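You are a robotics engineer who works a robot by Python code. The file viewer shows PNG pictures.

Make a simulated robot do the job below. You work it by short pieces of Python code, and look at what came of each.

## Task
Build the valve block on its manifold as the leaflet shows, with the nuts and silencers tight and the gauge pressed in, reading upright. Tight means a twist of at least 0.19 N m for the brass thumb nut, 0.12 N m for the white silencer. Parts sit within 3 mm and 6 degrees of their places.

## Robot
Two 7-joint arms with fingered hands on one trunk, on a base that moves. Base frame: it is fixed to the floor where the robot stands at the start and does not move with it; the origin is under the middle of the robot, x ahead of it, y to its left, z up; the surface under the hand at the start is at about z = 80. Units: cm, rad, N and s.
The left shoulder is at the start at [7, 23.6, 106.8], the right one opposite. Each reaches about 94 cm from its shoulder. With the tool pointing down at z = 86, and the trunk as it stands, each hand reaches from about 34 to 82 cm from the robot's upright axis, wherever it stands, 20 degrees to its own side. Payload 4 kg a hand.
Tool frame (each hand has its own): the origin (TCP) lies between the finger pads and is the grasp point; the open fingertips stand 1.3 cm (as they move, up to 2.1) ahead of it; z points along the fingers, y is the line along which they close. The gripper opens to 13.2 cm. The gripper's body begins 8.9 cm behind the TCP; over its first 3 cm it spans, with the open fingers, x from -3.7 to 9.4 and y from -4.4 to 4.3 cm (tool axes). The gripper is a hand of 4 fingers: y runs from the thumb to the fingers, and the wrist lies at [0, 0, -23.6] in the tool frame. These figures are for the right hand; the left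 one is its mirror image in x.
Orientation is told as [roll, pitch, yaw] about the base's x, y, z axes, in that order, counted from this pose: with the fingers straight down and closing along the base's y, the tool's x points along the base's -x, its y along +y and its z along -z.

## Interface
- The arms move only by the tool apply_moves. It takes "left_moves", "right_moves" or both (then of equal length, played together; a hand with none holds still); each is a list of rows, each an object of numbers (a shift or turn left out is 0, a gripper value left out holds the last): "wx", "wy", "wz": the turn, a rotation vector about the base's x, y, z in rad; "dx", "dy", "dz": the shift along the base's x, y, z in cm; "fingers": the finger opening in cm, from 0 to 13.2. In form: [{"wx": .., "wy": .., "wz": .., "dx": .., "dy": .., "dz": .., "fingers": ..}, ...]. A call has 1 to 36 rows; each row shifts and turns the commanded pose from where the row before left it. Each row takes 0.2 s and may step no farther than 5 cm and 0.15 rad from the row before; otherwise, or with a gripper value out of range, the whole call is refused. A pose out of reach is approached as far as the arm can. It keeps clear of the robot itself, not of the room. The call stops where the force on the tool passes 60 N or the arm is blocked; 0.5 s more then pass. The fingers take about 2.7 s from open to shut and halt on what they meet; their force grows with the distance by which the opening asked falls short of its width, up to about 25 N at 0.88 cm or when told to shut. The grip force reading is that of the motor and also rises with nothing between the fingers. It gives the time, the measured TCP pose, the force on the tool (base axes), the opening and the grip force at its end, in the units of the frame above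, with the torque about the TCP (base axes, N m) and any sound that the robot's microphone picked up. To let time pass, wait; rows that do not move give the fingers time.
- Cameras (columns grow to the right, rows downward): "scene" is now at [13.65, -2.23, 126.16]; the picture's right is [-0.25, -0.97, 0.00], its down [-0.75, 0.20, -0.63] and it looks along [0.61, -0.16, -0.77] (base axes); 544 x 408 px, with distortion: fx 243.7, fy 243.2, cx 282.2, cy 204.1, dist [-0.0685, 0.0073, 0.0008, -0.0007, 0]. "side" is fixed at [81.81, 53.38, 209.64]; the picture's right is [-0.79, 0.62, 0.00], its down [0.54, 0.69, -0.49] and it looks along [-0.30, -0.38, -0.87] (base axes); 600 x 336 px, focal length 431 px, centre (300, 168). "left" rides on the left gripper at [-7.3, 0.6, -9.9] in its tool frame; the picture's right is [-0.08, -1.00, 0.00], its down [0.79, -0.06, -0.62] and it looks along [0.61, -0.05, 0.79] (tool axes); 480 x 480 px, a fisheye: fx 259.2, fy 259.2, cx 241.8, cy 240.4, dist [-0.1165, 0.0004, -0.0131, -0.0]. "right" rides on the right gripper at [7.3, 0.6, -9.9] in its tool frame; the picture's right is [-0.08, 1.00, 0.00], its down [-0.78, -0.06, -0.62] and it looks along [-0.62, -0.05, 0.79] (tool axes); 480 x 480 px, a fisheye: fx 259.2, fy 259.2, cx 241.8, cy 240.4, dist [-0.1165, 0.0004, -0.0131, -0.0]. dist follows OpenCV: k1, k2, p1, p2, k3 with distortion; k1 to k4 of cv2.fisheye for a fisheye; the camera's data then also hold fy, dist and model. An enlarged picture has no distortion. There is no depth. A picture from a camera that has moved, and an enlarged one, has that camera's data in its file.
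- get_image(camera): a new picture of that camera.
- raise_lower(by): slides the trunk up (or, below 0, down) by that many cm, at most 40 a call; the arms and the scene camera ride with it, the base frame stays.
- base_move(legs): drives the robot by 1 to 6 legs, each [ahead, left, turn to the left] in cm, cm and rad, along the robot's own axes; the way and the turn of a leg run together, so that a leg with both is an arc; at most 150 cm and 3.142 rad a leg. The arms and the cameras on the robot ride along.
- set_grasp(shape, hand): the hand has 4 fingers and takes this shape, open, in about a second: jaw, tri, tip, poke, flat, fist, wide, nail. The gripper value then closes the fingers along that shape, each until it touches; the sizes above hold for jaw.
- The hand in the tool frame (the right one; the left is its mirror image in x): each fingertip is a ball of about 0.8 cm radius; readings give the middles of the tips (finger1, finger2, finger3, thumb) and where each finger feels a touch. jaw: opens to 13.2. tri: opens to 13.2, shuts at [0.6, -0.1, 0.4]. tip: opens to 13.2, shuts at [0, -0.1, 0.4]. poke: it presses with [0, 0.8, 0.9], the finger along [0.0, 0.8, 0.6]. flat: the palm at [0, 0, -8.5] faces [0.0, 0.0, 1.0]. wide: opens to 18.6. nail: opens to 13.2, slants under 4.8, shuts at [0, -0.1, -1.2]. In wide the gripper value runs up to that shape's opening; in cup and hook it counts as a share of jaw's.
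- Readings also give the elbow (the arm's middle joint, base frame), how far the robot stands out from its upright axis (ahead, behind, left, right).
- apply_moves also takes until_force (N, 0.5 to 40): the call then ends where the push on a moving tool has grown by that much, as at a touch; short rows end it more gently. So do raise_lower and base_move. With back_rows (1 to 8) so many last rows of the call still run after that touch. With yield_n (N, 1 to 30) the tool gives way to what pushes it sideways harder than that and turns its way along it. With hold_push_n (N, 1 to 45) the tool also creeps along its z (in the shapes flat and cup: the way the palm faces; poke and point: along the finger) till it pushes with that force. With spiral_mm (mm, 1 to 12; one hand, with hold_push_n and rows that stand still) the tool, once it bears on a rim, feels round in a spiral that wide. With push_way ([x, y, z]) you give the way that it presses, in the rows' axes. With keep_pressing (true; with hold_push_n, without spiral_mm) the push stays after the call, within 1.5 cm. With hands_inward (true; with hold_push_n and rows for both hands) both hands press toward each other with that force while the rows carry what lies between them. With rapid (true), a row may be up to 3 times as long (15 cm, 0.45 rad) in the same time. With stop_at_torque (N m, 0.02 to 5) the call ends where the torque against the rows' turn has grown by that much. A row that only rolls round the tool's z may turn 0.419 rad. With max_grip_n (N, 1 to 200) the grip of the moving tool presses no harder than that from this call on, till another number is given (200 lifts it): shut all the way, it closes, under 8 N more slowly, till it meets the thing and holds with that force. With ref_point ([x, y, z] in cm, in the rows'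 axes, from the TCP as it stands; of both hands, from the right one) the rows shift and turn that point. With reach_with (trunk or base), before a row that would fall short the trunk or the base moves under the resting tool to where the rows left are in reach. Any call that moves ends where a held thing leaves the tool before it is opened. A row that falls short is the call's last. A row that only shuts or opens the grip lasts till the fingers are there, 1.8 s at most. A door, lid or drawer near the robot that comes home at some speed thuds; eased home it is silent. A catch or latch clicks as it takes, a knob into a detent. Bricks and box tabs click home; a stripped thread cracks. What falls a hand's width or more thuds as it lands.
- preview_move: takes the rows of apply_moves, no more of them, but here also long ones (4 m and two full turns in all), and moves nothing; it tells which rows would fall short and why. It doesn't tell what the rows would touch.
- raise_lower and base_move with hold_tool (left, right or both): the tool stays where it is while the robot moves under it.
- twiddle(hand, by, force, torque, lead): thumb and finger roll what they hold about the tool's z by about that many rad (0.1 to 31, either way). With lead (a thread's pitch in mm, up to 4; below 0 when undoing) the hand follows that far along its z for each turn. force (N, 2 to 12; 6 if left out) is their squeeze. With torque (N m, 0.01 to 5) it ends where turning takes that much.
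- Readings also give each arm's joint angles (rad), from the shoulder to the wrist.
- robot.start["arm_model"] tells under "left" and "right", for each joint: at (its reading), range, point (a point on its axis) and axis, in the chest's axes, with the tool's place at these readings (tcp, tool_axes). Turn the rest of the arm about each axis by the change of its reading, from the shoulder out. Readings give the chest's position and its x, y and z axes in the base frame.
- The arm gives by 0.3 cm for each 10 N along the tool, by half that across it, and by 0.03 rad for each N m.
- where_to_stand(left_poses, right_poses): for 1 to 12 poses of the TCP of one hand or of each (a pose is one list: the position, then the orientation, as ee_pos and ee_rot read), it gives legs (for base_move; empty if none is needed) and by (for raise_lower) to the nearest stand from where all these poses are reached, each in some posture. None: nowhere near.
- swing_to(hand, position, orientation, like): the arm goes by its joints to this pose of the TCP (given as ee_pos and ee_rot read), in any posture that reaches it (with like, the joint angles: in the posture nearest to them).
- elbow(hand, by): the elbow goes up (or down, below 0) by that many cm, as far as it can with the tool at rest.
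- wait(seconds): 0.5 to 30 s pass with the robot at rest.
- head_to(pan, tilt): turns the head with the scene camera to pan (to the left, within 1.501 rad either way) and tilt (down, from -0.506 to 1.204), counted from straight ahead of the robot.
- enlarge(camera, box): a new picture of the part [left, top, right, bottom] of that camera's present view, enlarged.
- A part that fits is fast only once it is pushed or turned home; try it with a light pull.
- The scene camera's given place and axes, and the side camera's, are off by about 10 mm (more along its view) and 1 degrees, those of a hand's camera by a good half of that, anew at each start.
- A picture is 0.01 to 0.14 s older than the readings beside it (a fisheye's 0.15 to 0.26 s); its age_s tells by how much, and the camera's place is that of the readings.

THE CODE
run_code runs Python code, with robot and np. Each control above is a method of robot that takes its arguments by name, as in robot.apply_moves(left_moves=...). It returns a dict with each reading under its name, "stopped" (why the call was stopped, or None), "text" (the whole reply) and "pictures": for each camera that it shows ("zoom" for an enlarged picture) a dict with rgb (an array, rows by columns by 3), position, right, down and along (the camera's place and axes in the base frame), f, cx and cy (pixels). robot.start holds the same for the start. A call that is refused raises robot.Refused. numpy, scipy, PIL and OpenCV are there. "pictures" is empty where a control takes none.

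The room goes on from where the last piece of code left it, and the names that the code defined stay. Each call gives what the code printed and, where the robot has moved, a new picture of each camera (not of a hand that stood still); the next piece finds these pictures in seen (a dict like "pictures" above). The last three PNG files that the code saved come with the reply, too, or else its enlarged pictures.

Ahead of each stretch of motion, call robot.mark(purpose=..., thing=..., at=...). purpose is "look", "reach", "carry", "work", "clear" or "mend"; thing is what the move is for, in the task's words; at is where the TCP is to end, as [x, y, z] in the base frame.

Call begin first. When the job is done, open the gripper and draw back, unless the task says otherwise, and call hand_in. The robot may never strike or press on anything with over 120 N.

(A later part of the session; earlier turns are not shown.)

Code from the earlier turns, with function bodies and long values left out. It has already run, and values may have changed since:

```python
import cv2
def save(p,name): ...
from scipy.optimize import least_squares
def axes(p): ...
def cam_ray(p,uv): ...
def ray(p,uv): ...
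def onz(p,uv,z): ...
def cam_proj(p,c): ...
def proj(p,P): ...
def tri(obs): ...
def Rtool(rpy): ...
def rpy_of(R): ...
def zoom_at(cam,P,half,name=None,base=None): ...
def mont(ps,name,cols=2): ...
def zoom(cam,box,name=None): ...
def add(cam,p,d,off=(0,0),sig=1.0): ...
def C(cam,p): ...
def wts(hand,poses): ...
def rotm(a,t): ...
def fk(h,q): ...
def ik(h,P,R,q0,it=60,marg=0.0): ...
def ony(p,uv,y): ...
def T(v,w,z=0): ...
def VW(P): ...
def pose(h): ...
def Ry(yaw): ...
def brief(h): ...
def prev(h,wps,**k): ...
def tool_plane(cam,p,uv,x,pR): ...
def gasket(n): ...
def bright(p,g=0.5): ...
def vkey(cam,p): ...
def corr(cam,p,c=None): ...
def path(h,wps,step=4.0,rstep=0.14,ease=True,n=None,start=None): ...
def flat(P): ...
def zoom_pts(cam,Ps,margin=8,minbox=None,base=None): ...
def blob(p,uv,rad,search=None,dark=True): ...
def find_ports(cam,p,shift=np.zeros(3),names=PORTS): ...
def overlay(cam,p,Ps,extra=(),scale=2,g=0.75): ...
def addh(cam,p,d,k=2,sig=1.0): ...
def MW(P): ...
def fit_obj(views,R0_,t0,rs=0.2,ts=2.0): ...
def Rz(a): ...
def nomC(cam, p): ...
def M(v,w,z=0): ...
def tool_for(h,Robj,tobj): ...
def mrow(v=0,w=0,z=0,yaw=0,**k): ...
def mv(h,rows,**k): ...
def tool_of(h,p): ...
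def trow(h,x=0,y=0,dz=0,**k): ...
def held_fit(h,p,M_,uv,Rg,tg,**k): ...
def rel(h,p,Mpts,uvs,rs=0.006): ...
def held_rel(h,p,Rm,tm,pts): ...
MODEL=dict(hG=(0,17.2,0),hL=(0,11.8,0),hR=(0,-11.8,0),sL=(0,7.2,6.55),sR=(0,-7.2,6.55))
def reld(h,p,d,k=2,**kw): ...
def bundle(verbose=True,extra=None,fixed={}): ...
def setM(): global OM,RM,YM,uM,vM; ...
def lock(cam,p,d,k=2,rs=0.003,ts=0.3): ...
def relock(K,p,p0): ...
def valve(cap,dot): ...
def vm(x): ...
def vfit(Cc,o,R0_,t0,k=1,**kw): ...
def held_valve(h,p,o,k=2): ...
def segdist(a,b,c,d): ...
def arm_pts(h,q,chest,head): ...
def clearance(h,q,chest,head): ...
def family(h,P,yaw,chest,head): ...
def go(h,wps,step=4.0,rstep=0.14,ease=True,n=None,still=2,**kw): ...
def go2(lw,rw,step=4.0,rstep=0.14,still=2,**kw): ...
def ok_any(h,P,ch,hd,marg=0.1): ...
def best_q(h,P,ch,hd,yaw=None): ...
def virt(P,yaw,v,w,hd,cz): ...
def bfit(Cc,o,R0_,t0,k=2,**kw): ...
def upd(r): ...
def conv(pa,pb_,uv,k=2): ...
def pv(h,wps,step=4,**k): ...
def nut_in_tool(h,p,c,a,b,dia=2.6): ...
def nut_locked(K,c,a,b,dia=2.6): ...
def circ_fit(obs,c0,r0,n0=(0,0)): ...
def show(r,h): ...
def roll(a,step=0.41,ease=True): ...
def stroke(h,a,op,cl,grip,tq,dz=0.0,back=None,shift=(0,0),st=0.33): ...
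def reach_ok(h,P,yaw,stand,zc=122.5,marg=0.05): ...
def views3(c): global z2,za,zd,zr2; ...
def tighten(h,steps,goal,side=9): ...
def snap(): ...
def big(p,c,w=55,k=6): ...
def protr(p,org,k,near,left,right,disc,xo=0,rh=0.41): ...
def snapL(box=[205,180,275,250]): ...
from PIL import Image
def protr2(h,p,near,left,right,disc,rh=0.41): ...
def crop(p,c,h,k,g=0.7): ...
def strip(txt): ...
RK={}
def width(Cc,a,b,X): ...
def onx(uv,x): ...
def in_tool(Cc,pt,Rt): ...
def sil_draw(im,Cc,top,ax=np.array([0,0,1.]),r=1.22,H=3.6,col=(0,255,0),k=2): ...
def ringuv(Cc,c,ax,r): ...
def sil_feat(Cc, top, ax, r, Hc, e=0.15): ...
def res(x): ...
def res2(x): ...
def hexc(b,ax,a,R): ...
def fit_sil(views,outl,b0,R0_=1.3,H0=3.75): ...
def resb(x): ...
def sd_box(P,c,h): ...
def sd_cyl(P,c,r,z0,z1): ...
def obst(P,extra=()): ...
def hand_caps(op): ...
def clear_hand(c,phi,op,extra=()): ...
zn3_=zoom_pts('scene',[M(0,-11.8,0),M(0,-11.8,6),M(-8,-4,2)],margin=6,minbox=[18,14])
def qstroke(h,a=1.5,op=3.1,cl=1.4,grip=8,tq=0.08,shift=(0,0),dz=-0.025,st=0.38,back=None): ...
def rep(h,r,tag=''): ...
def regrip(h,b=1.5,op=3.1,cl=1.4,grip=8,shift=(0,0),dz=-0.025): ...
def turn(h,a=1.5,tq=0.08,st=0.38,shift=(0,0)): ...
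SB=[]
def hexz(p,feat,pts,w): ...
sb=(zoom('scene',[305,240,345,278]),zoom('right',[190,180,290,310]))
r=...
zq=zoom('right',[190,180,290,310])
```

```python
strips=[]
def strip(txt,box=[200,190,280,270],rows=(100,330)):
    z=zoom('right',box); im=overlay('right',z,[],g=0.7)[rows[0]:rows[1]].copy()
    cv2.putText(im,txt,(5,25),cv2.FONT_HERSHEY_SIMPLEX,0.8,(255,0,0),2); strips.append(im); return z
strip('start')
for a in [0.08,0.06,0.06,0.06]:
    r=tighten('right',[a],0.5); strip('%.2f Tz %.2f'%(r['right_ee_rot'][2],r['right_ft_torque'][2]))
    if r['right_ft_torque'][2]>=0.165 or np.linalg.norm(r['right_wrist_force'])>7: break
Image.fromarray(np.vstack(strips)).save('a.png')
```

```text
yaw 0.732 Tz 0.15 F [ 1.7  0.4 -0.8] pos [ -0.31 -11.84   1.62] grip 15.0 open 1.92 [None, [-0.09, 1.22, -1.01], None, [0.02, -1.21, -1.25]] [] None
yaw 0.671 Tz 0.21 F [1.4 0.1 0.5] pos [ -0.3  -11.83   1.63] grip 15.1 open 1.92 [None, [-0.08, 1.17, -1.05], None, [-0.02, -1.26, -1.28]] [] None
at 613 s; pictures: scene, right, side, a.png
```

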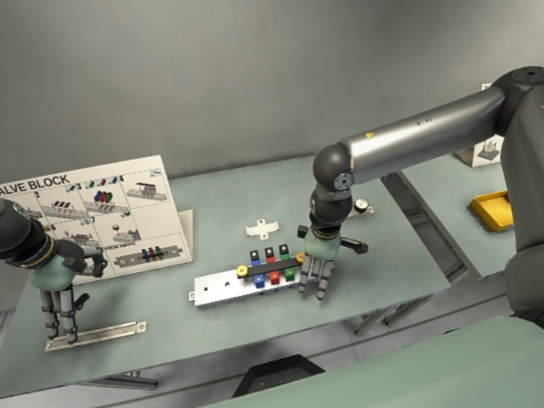

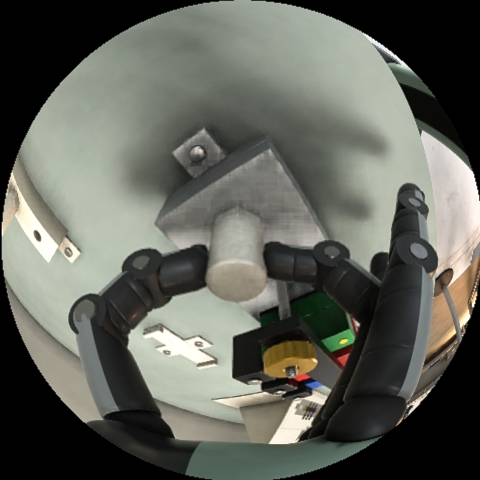

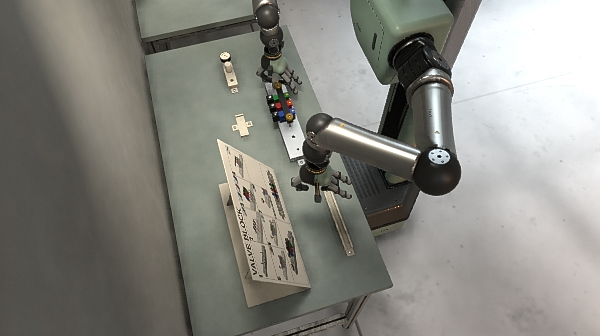

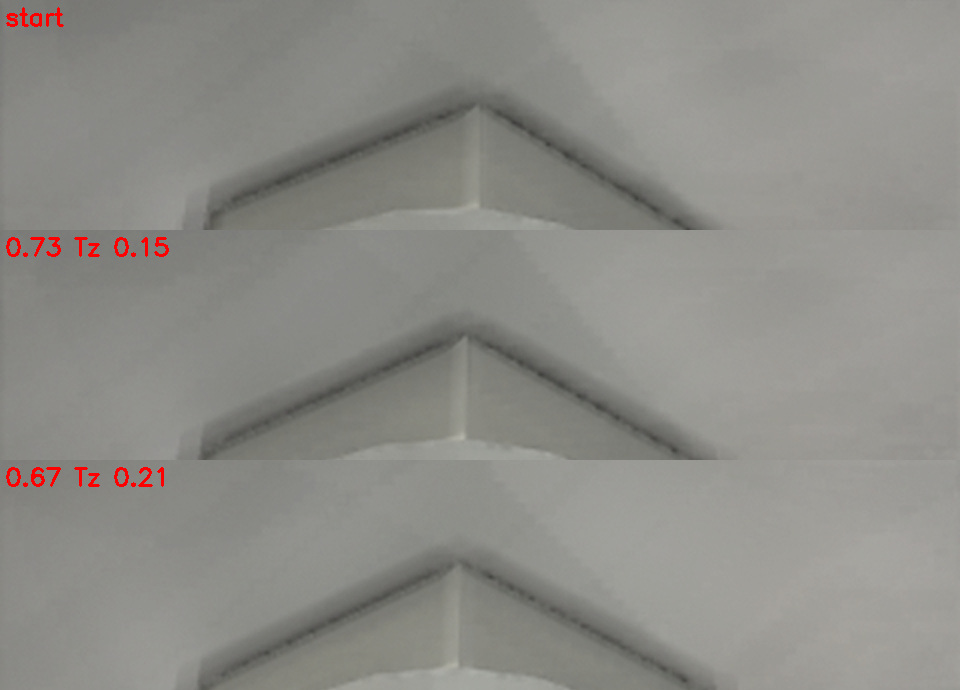

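```python
p0,_=pose('right')
robot.mark(purpose='clear',thing='first white silencer',at=[float(p0[0]),float(p0[1]),float(p0[2]+3.0)])
r=mv('right',[dict(fingers=3.6)],max_grip_n=10)
tg=RK['sil2']+[-0.05,0.2,1.15]
robot.mark(purpose='reach',thing='second white silencer',at=[float(a) for a in tg+[0,0,-2.9]])
p0,_=pose('right')
wps=[(p0+[0,0,2.9],None,None),(p0+[0,0,3.8]+0.2*(tg-p0)*[1,1,0],None,None),(tg+[0,0,1.4]-0.12*(tg-p0)*[1,1,0],Rtool([0,0,1.2]),None),(tg,None,None)]
print(pv('right',wps,step=3))
r=go('right',wps,step=3,still=3)
print(MW(pose('right')[0]))
zS2=zoom('right',[160,150,320,310]); CR=in_tool(C('right',zS2),*tool_of('right',zS2))
Image.fromarray(sil_draw(overlay('right',zS2,[],g=0.8),CR,np.array([0,0.05,0.7]),r=1.255,H=3.77)).save('a.png')
zn=zoom_pts('scene',[M(4,-15,0),M(-4,-15,0),M(4,5,5),M(-4,5,5),M(0,-12,6)],margin=4); Image.fromarray(overlay('scene',zn,[],g=0.8)).save('b.png')
```

```text
right pos [22.62, -36.74, 84.72] rot [0.004, 0.004, 0.667] F [0.7, 0.0, 0.6] T [-0.01, 0.01, -0.03] open 3.57 grip 0.1 | stopped: None
every row is in reach
right pos [31.65, -54.98, 86.65] rot [-0.006, -0.002, 1.197] F [1.2, 0.4, -0.5] T [0.0, -0.03, 0.02] open 3.57 grip 0.1 | stopped: None
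[ 14.822 -25.585   3.753]
at 617 s; pictures: scene, right, side, a.png, b.png
```

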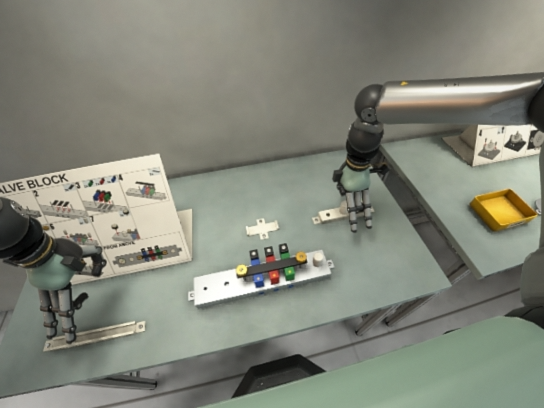

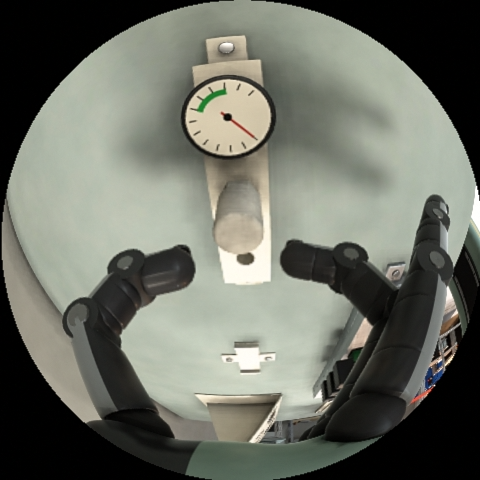

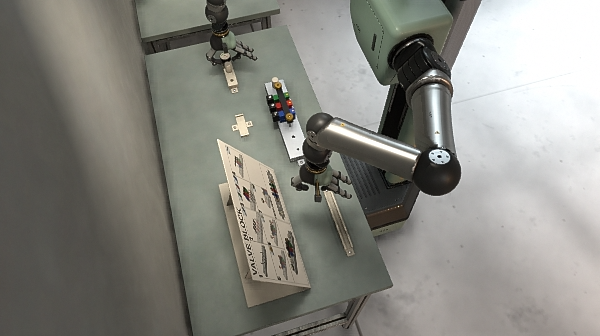

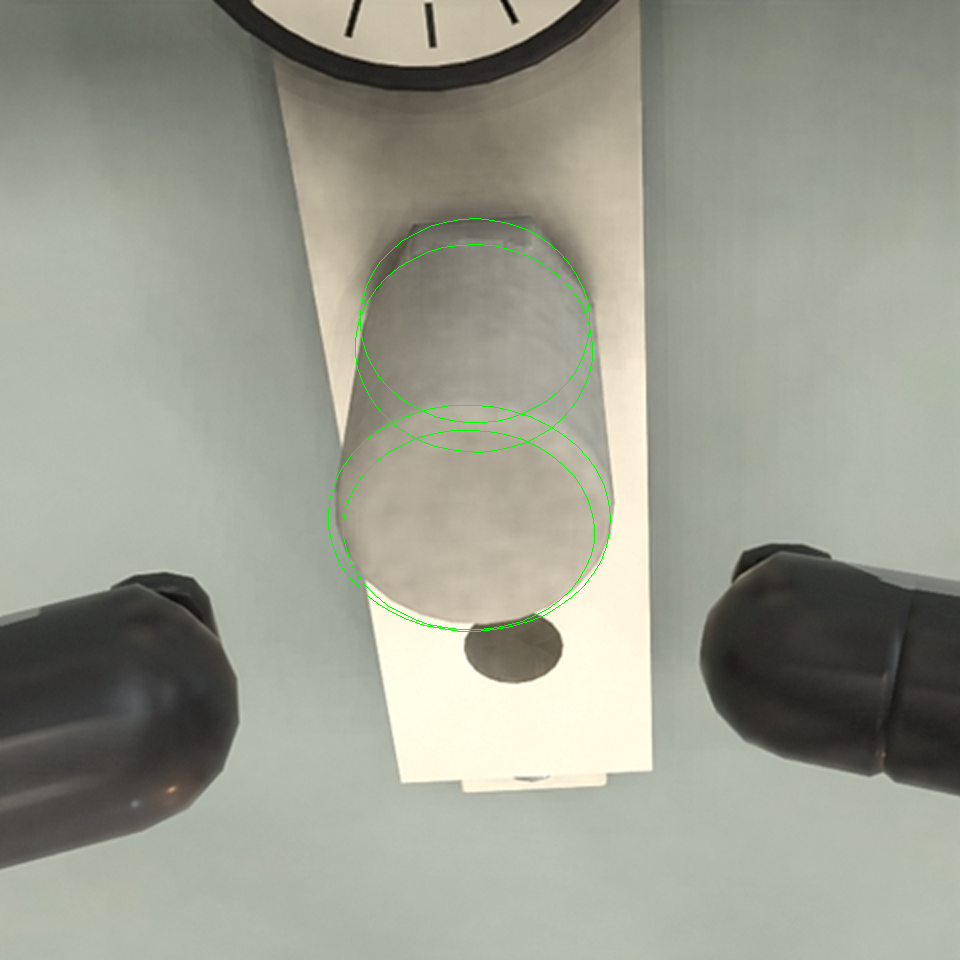

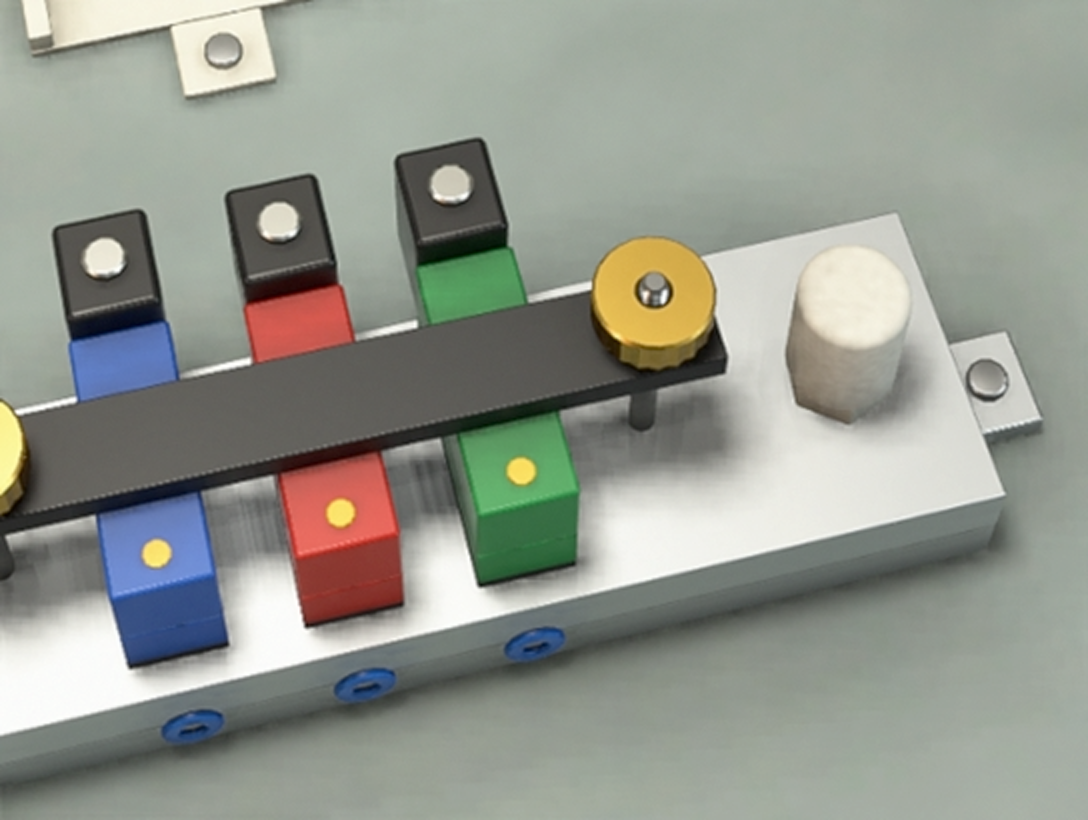

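```python
zG1=zoom('right',[180,70,276,165]); Image.fromarray(overlay('right',zG1,[RK['gauge']],g=0.9)).save('b.png'); pG1=pose('right')
s=least_squares(lambda x:sil_feat(CR,x[:3],np.array([0,0,1.]),1.255,3.168)-[624,335,614,238],[0.01,0.01,0.7]); print(s.x,s.fun.round(1))
ex,ey,ez=s.x[0]+0.04,s.x[1]-0.03,-(s.x[2]+2.15)
r=mv('right',[trow('right',ex*0.5,ey*0.5,ez*0.28),trow('right',ex*0.5,ey*0.5,ez*0.44),dict(dz=ez*0.28),{},{}],until_force=3)
print(MW(pose('right')[0]))
zd=zoom('right',[170,190,310,330]); CR2=in_tool(C('right',zd),*tool_of('right',zd))
Image.fromarray(sil_draw(overlay('right',zd,[],g=0.8),CR2,np.array([-0.04,0.03,-2.15]),r=1.255,H=3.77)).save('a.png')
zG2=zoom('right',[170,60,290,180]); Image.fromarray(overlay('right',zG2,[RK['gauge']],g=0.9)).save('c.png'); pG2=pose('right')
```

```text
[-0.024  0.096  0.881] [-0.1 -0.2  0.2  0.1]
right pos [31.61, -55.09, 83.59] rot [-0.004, 0.0, 1.197] F [-0.4, 0.3, 0.2] T [0.0, 0.0, 0.03] open 3.57 grip 0.0 | stopped: None
[ 14.825 -25.702   0.693]
at 619 s; pictures: scene, right, side, b.png, a.png, c.png
```

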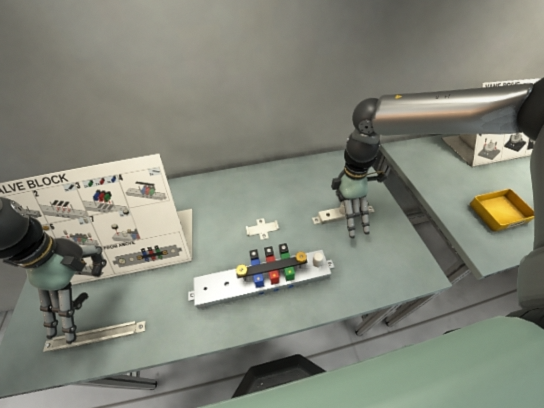

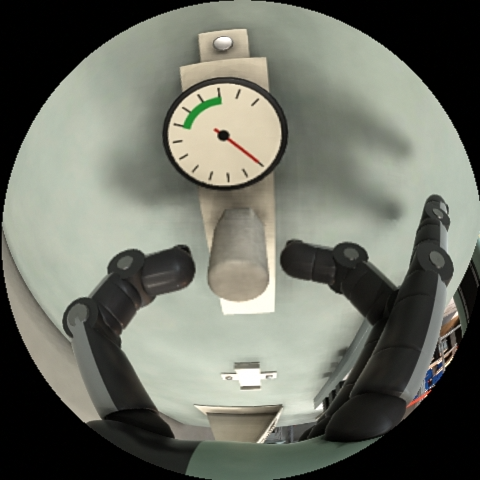

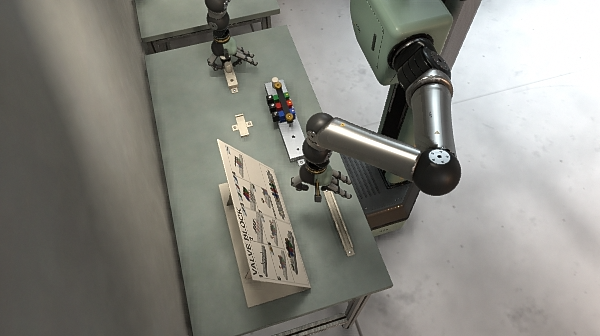

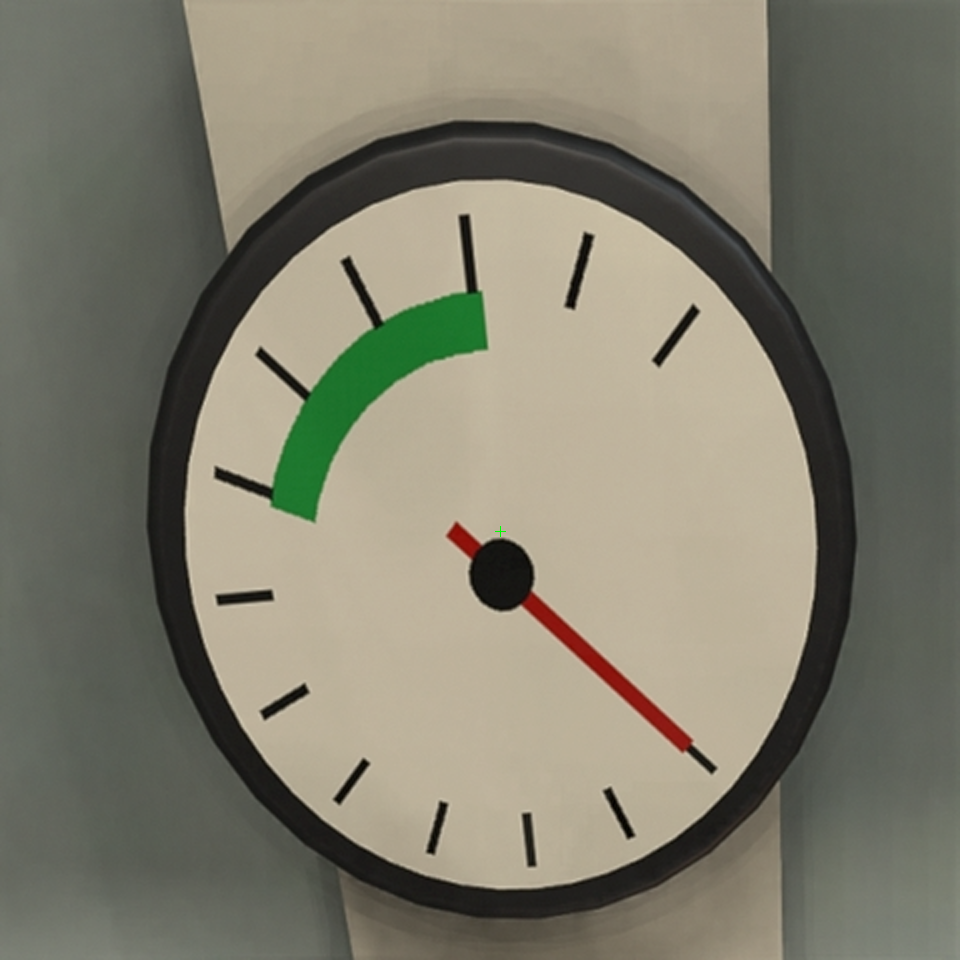

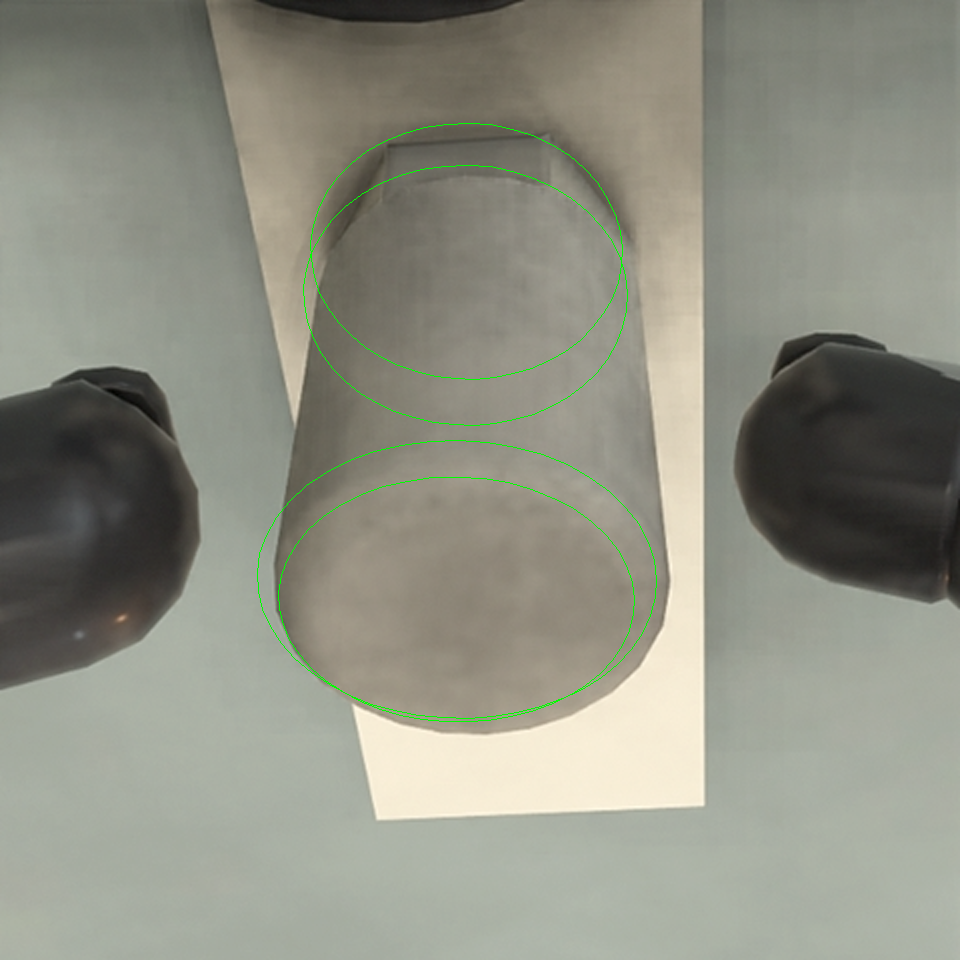

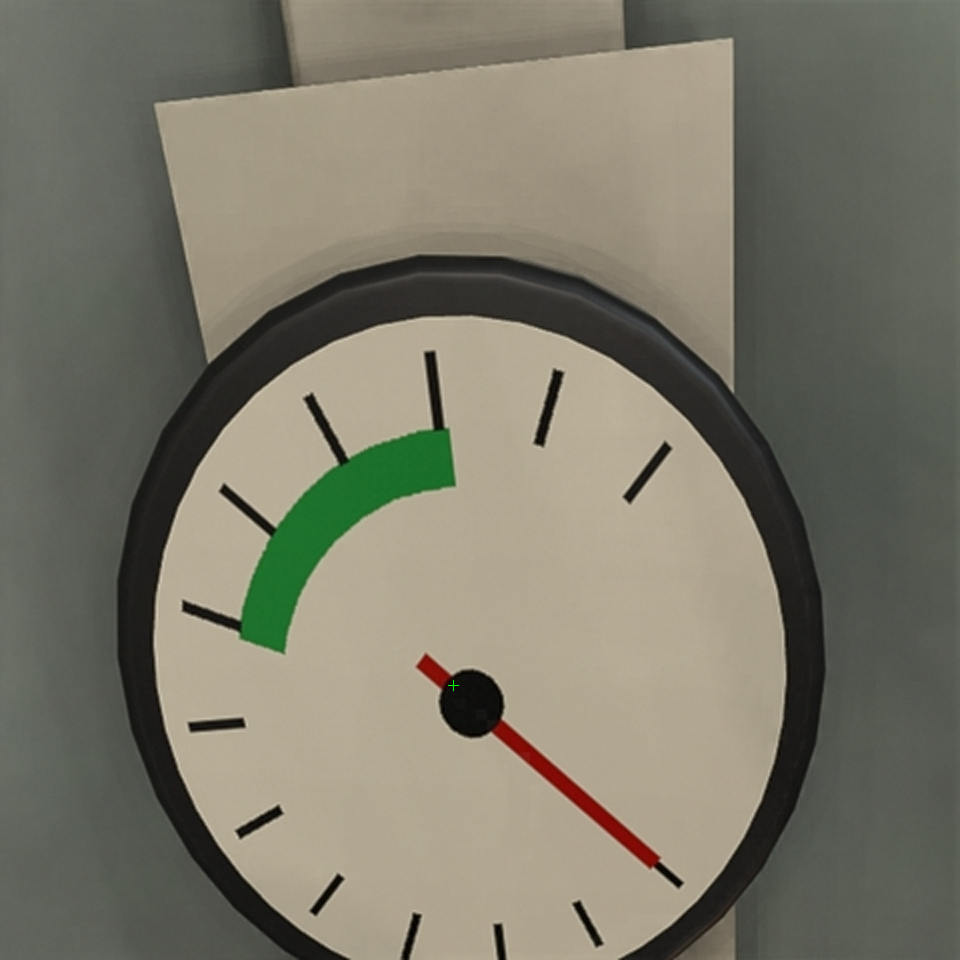

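```python
s=least_squares(lambda x:sil_feat(CR2,x[:3],np.array([0,0,1.]),1.255,3.168)-[735,275,669,175],[0.01,0.01,-2.1]); print(s.x,s.fun.round(1))
r=mv('right',[trow('right',s.x[0]+0.07,s.x[1]+0.02,0),dict(fingers=1.4),{}],max_grip_n=10)
print(r.get('right_touch'))
zd=zoom('right',[170,190,310,330]); CR2=in_tool(C('right',zd),*tool_of('right',zd))
Image.fromarray(sil_draw(overlay('right',zd,[],g=0.8),CR2,np.array([-0.07,-0.04,-2.15]),r=1.255,H=3.77)).save('a.png')
for z in (3.7,2.1,1.7):
  for ph in (38,42,46,125,129,133): print(z,ph,clear_hand((0,11.8,z),np.radians(ph),1.95),clear_hand((0,11.8,z),np.radians(ph),3.1))
p0,_=pose('right'); m0=MW(p0)
wpsL=[(M(m0[0],m0[1],3.4),None,None),(M(13,-21,7.5),None,None),(M(9,-10,10),Rtool([0,0,1.45]),None),(M(1.5,8,10),Rtool([0,0,1.85]),None),(M(0.1,11.6,8),None,None),(M(0,11.8,3.75),None,None)]
print(pv('right',wpsL,step=3.5),len(path('right',wpsL,step=3.5)))
```

```text
[-0.158  0.116 -2.126] [-0.9 -1.2  1.2  1. ]
right pos [31.45, -54.86, 83.82] rot [-0.006, 0.0, 1.197] F [-0.1, -0.5, -0.3] T [-0.01, 0.0, -0.01] open 1.94 grip 9.8 | stopped: None
[None, [0.11, 1.09, -1.07], None, [0.11, -1.39, -1.26]]
3.7 38 (0.26, 'bar', 3) (0.2, 'bar', 3)
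3.7 42 (0.45, 'bar', 3) (0.4, 'bar', 3)
3.7 46 (0.64, 'bar', 3) (0.6, 'bar', 3)
3.7 125 (1.17, 'bar', 0) (1.15, 'bar', 0)
3.7 129 (0.67, 'valve3.8', 6) (0.67, 'valve3.8', 6)
3.7 133 (0.18, 'valve3.8', 6) (0.18, 'valve3.8', 6)
2.1 38 (0.14, 'bar', 3) (0.17, 'bar', 3)
2.1 42 (0.36, 'bar', 3) (0.39, 'bar', 3)
2.1 46 (0.57, 'bar', 3) (0.6, 'bar', 3)
2.1 125 (0.96, 'valve3.8', 7) (0.96, 'valve3.8', 7)
2.1 129 (0.45, 'valve3.8', 7) (0.45, 'valve3.8', 7)
2.1 133 (-0.06, 'valve3.8', 7) (-0.06, 'valve3.8', 7)
1.7 38 (0.27, 'bar', 3) (0.34, 'bar', 3)
1.7 42 (0.47, 'bar', 3) (0.5, 'man', 10)
1.7 46 (0.56, 'man', 10) (0.56, 'man', 10)
1.7 125 (0.9, 'valve3.8', 7) (0.9, 'valve3.8', 7)
1.7 129 (0.38, 'valve3.8', 7) (0.38, 'valve3.8', 7)
1.7 133 (-0.12, 'valve3.8', 7) (-0.12, 'valve3.8', 7)
every row is in reach 16
at 620 s; pictures: scene, right, side, a.png
```

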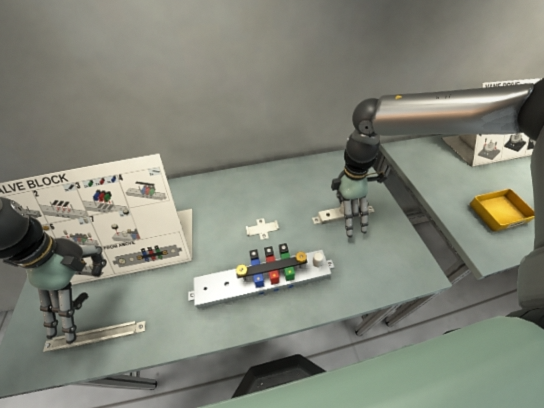

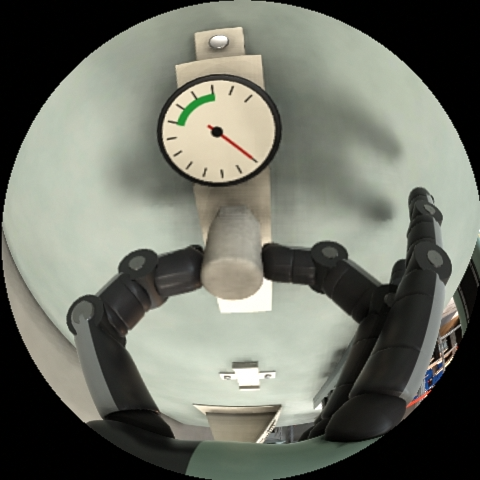

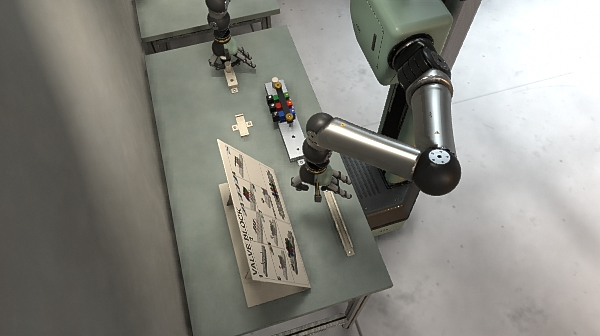

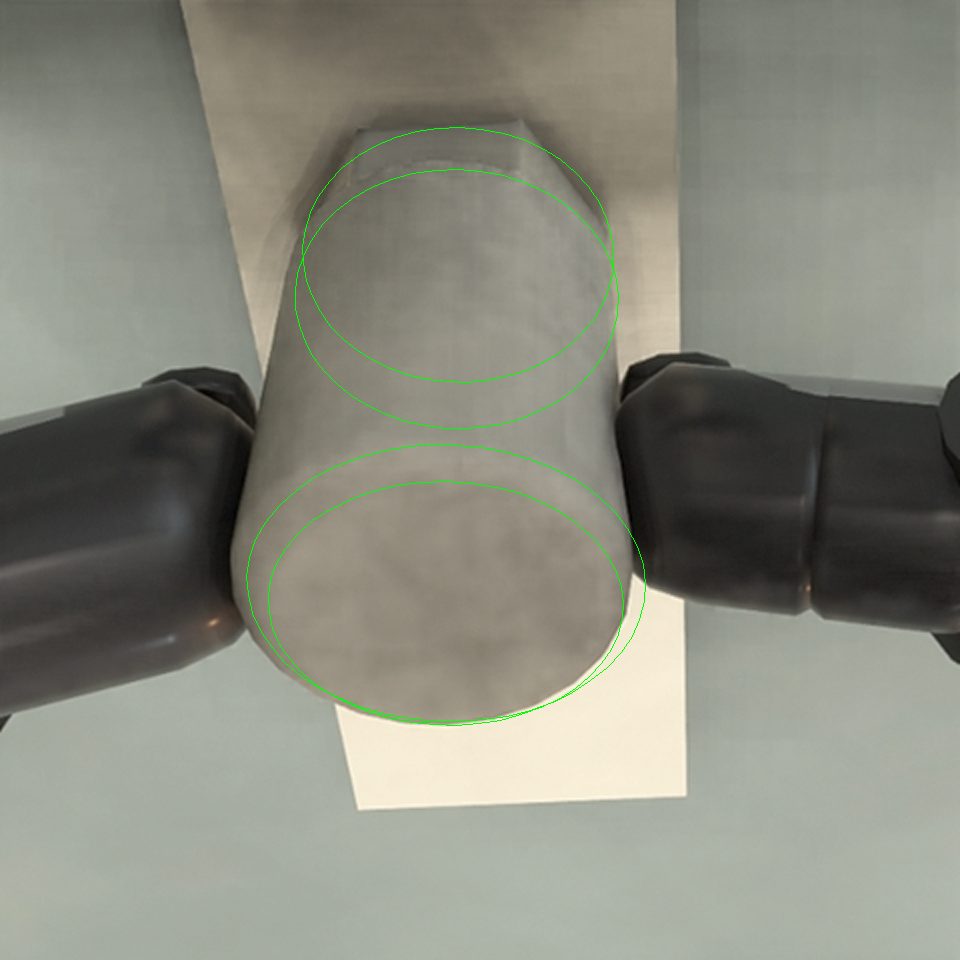

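```python
robot.mark(purpose='carry',thing='second white silencer',at=[float(a) for a in M(-0.25,11.8,2.1)])
p0,R_=pose('right')
st=p0+[0,0,1.9]
wpsL=[(st+[0,0,1.0],None,None),(M(13,-21,7.5),None,None),(M(9,-10,10),Rtool([0,0,1.45]),None),(M(1.3,8,10),Rtool([0,0,1.85]),None),(M(-0.15,11.7,8),None,None),(M(-0.25,11.85,3.75),None,None)]
rows=[dict(dz=0.4),dict(dz=0.7),dict(dz=0.8)]+path('right',wpsL,step=3.0,start=(st,R_))+[{}]*3
r=mv('right',rows)
print(MW(pose('right')[0]),r.get('right_touch'))
zw=zoom('right',[130,90,350,345]); Image.fromarray(overlay('right',zw,[M(*MODEL[k]) for k in ('cFL','cNL','hL','hG','sL','bc')],g=0.8)).save('a.png')
zl=zoom_pts('left',[M(4,20,0),M(-4,20,0),M(0,7,7),M(4,4,5),M(-4,4,5)],margin=4); Image.fromarray(overlay('left',zl,[M(*MODEL[k]) for k in ('cFL','cNL','hL','hG','sL','bc')],g=0.8)).save('b.png')
zn=zoom_pts('scene',[M(4,20,0),M(-4,20,0),M(4,3,5),M(-4,3,5),M(0,12,6)],margin=4); Image.fromarray(overlay('scene',zn,[],g=0.8)).save('c.png')
```

```text
right pos [31.35, -14.41, 86.7] rot [0.004, -0.005, 1.852] F [0.3, 0.7, 0.7] T [-0.01, -0.03, 0.03] open 1.88 grip 9.9 | stopped: None
[-0.187 12.108  3.803] [None, [0.12, 1.11, -1.12], None, [0.14, -1.41, -1.29]]
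at 625 s; pictures: scene, right, side, a.png, b.png, c.png
```

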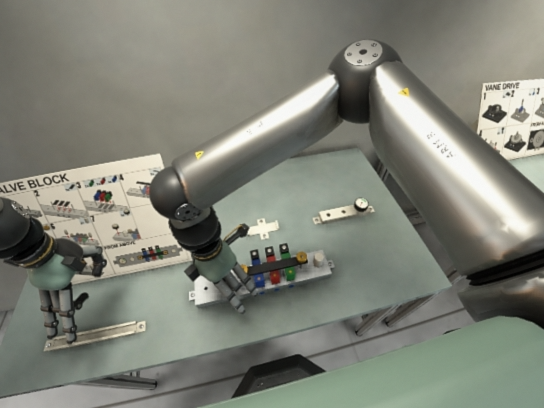

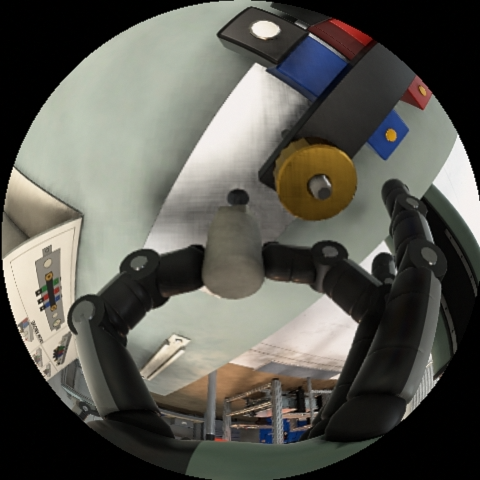

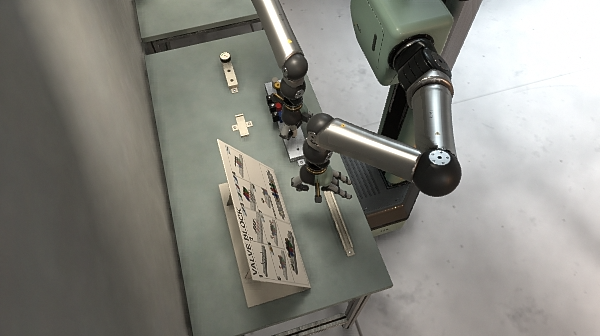

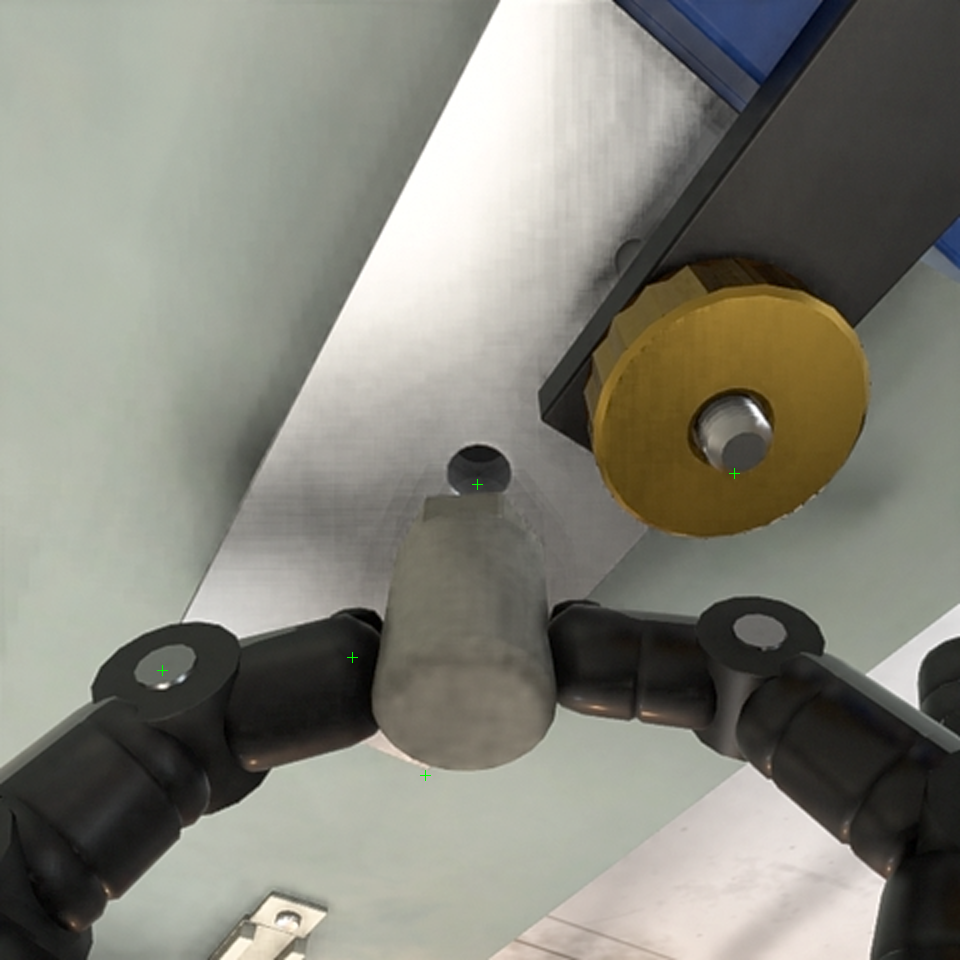

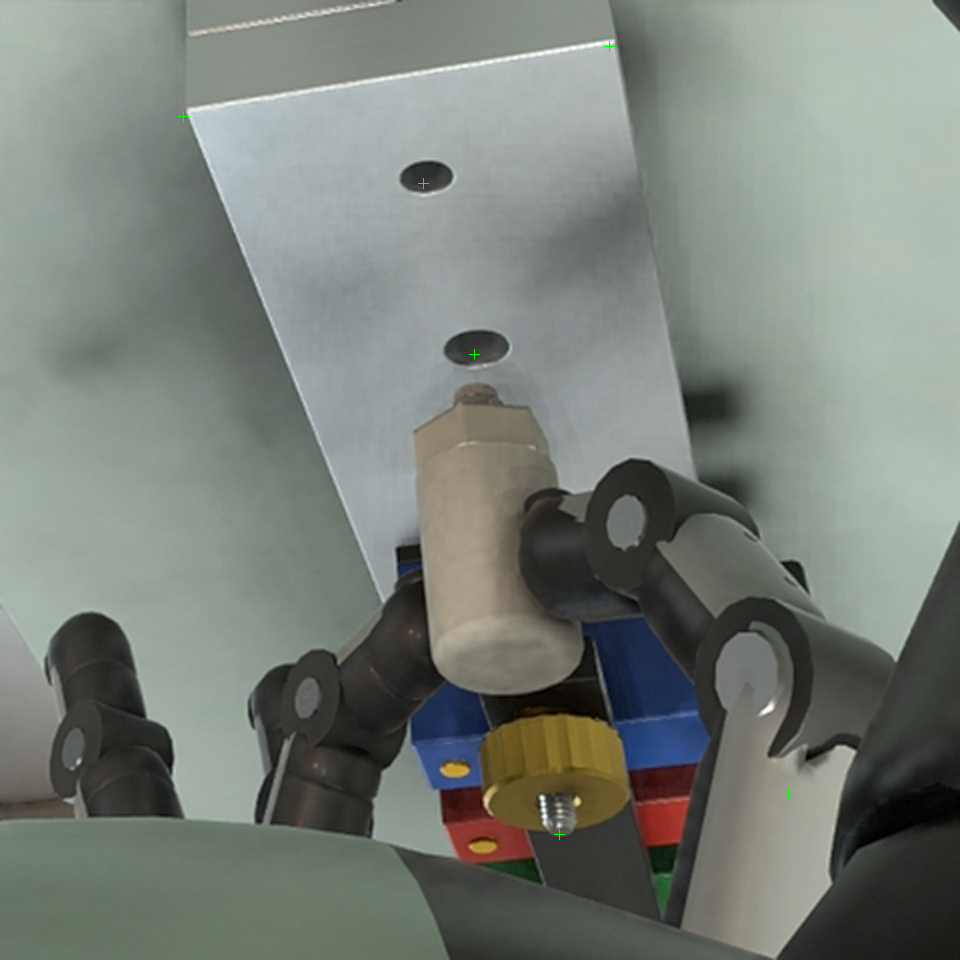

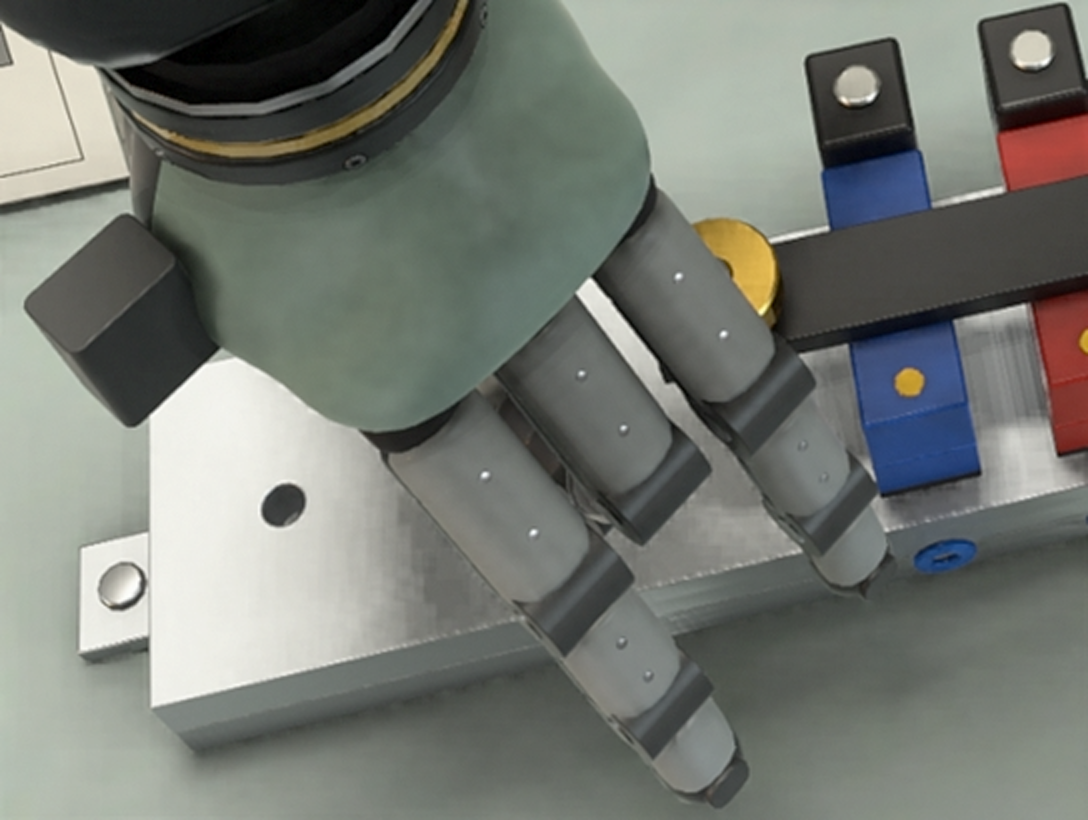

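```python
zq=zoom('right',[195,180,285,305]); Image.fromarray(overlay('right',zq,[],g=0.7)).save('a.png')
zl2=zoom_pts('left',[M(0,11.8,-0.8),M(0,11.8,6)],margin=3); Image.fromarray(overlay('left',zl2,[],g=0.8)).save('b.png')
```

```text
at 625 s; pictures: a.png, b.png
```

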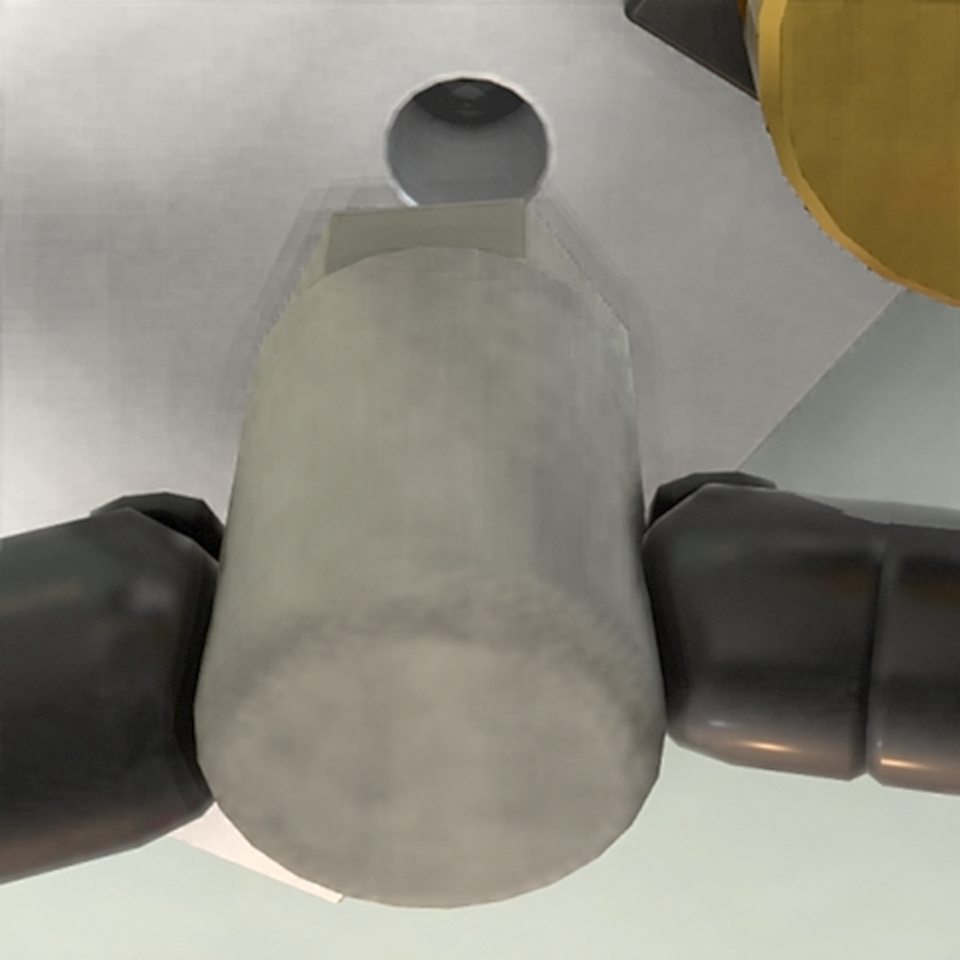

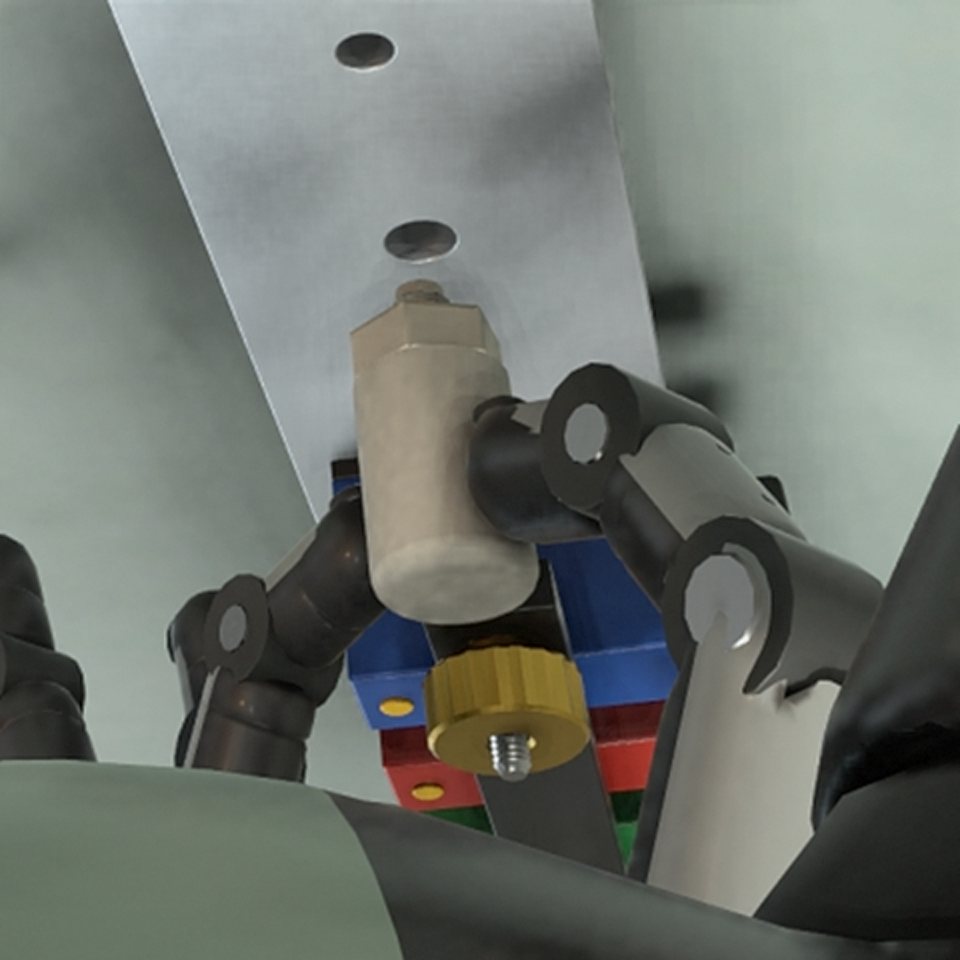

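```python
KL=lock('left',zl,{'cFL':(615,41),'cNL':(189,111),'hG':(427,177),'hL':(477,348),'sL':(559,829),'bd':(455,769),'rd':(483,846)},rs=0.01)
KL2=relock(KL,zl2,zl)
KRw=lock('right',zw,{'hL':conv(zq,zw,(468,148)),'sL':(743,452),'cNL':conv(zq,zw,(340,902))},rs=0.005)
KRq=relock(KRw,zq,zw)
print(proj(KL2,np.array(MODEL['hL'],float))*2,proj(KRq,np.array(MODEL['hL'],float))*2)
s=fit_sil([(KRq,[(331,213),(524,198)],3),(KL2,[(351,334),(400,303),(478,307)],2)],(KRq,[908,195,665,247]),[0,11.8,2.0],R0_=1.247,H0=3.8); print(s.x.round(3),s.fun.round(1))
e=np.array([0,11.8])-(s.x[:2]+0.4*s.x[3:5]); print('corr',e)
```

```text
left lock rms 0.59 [ 0.005  0.001  0.004 -0.147 -0.064  0.277]
right lock rms 0.38 [ 0.005  0.003 -0.002 -0.082  0.167 -0.023]
[421.901 243.272] [470.346 151.033]
[-0.096 12.193  1.98   0.005 -0.021  0.366  1.259  3.857] [ 0.2  1.1  0.   0.3 -0.8  0.6  0.5 -1.4  0.4 -0.4  0.8 -0.4  0.5 -1.6  0.2 -0.7  0.1  0.6]
corr [ 0.094 -0.385]
at 625 s; pictures: none, as the robot has not moved
```

```python
r=mv('right',[mrow(e[0]*0.6,e[1]*0.6,-0.3),mrow(e[0]*0.4,e[1]*0.4,-0.35),dict(dz=-0.2),{},{}])
print(MW(pose('right')[0]))
zl3=zoom_pts('left',[M(0,11.8,-0.8),M(0,11.8,6)],margin=3); Image.fromarray(overlay('left',zl3,[],g=0.8)).save('b.png')
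zq=zoom('right',[195,180,285,305]); Image.fromarray(overlay('right',zq,[],g=0.7)).save('a.png')
```

```text
right pos [31.21, -15.02, 85.8] rot [0.004, -0.004, 1.852] F [0.2, 0.3, -0.1] T [-0.03, 0.0, -0.01] open 1.9 grip 9.4 | stopped: None
[-0.096 11.489  2.903]
at 627 s; pictures: scene, right, side, b.png, a.png
```

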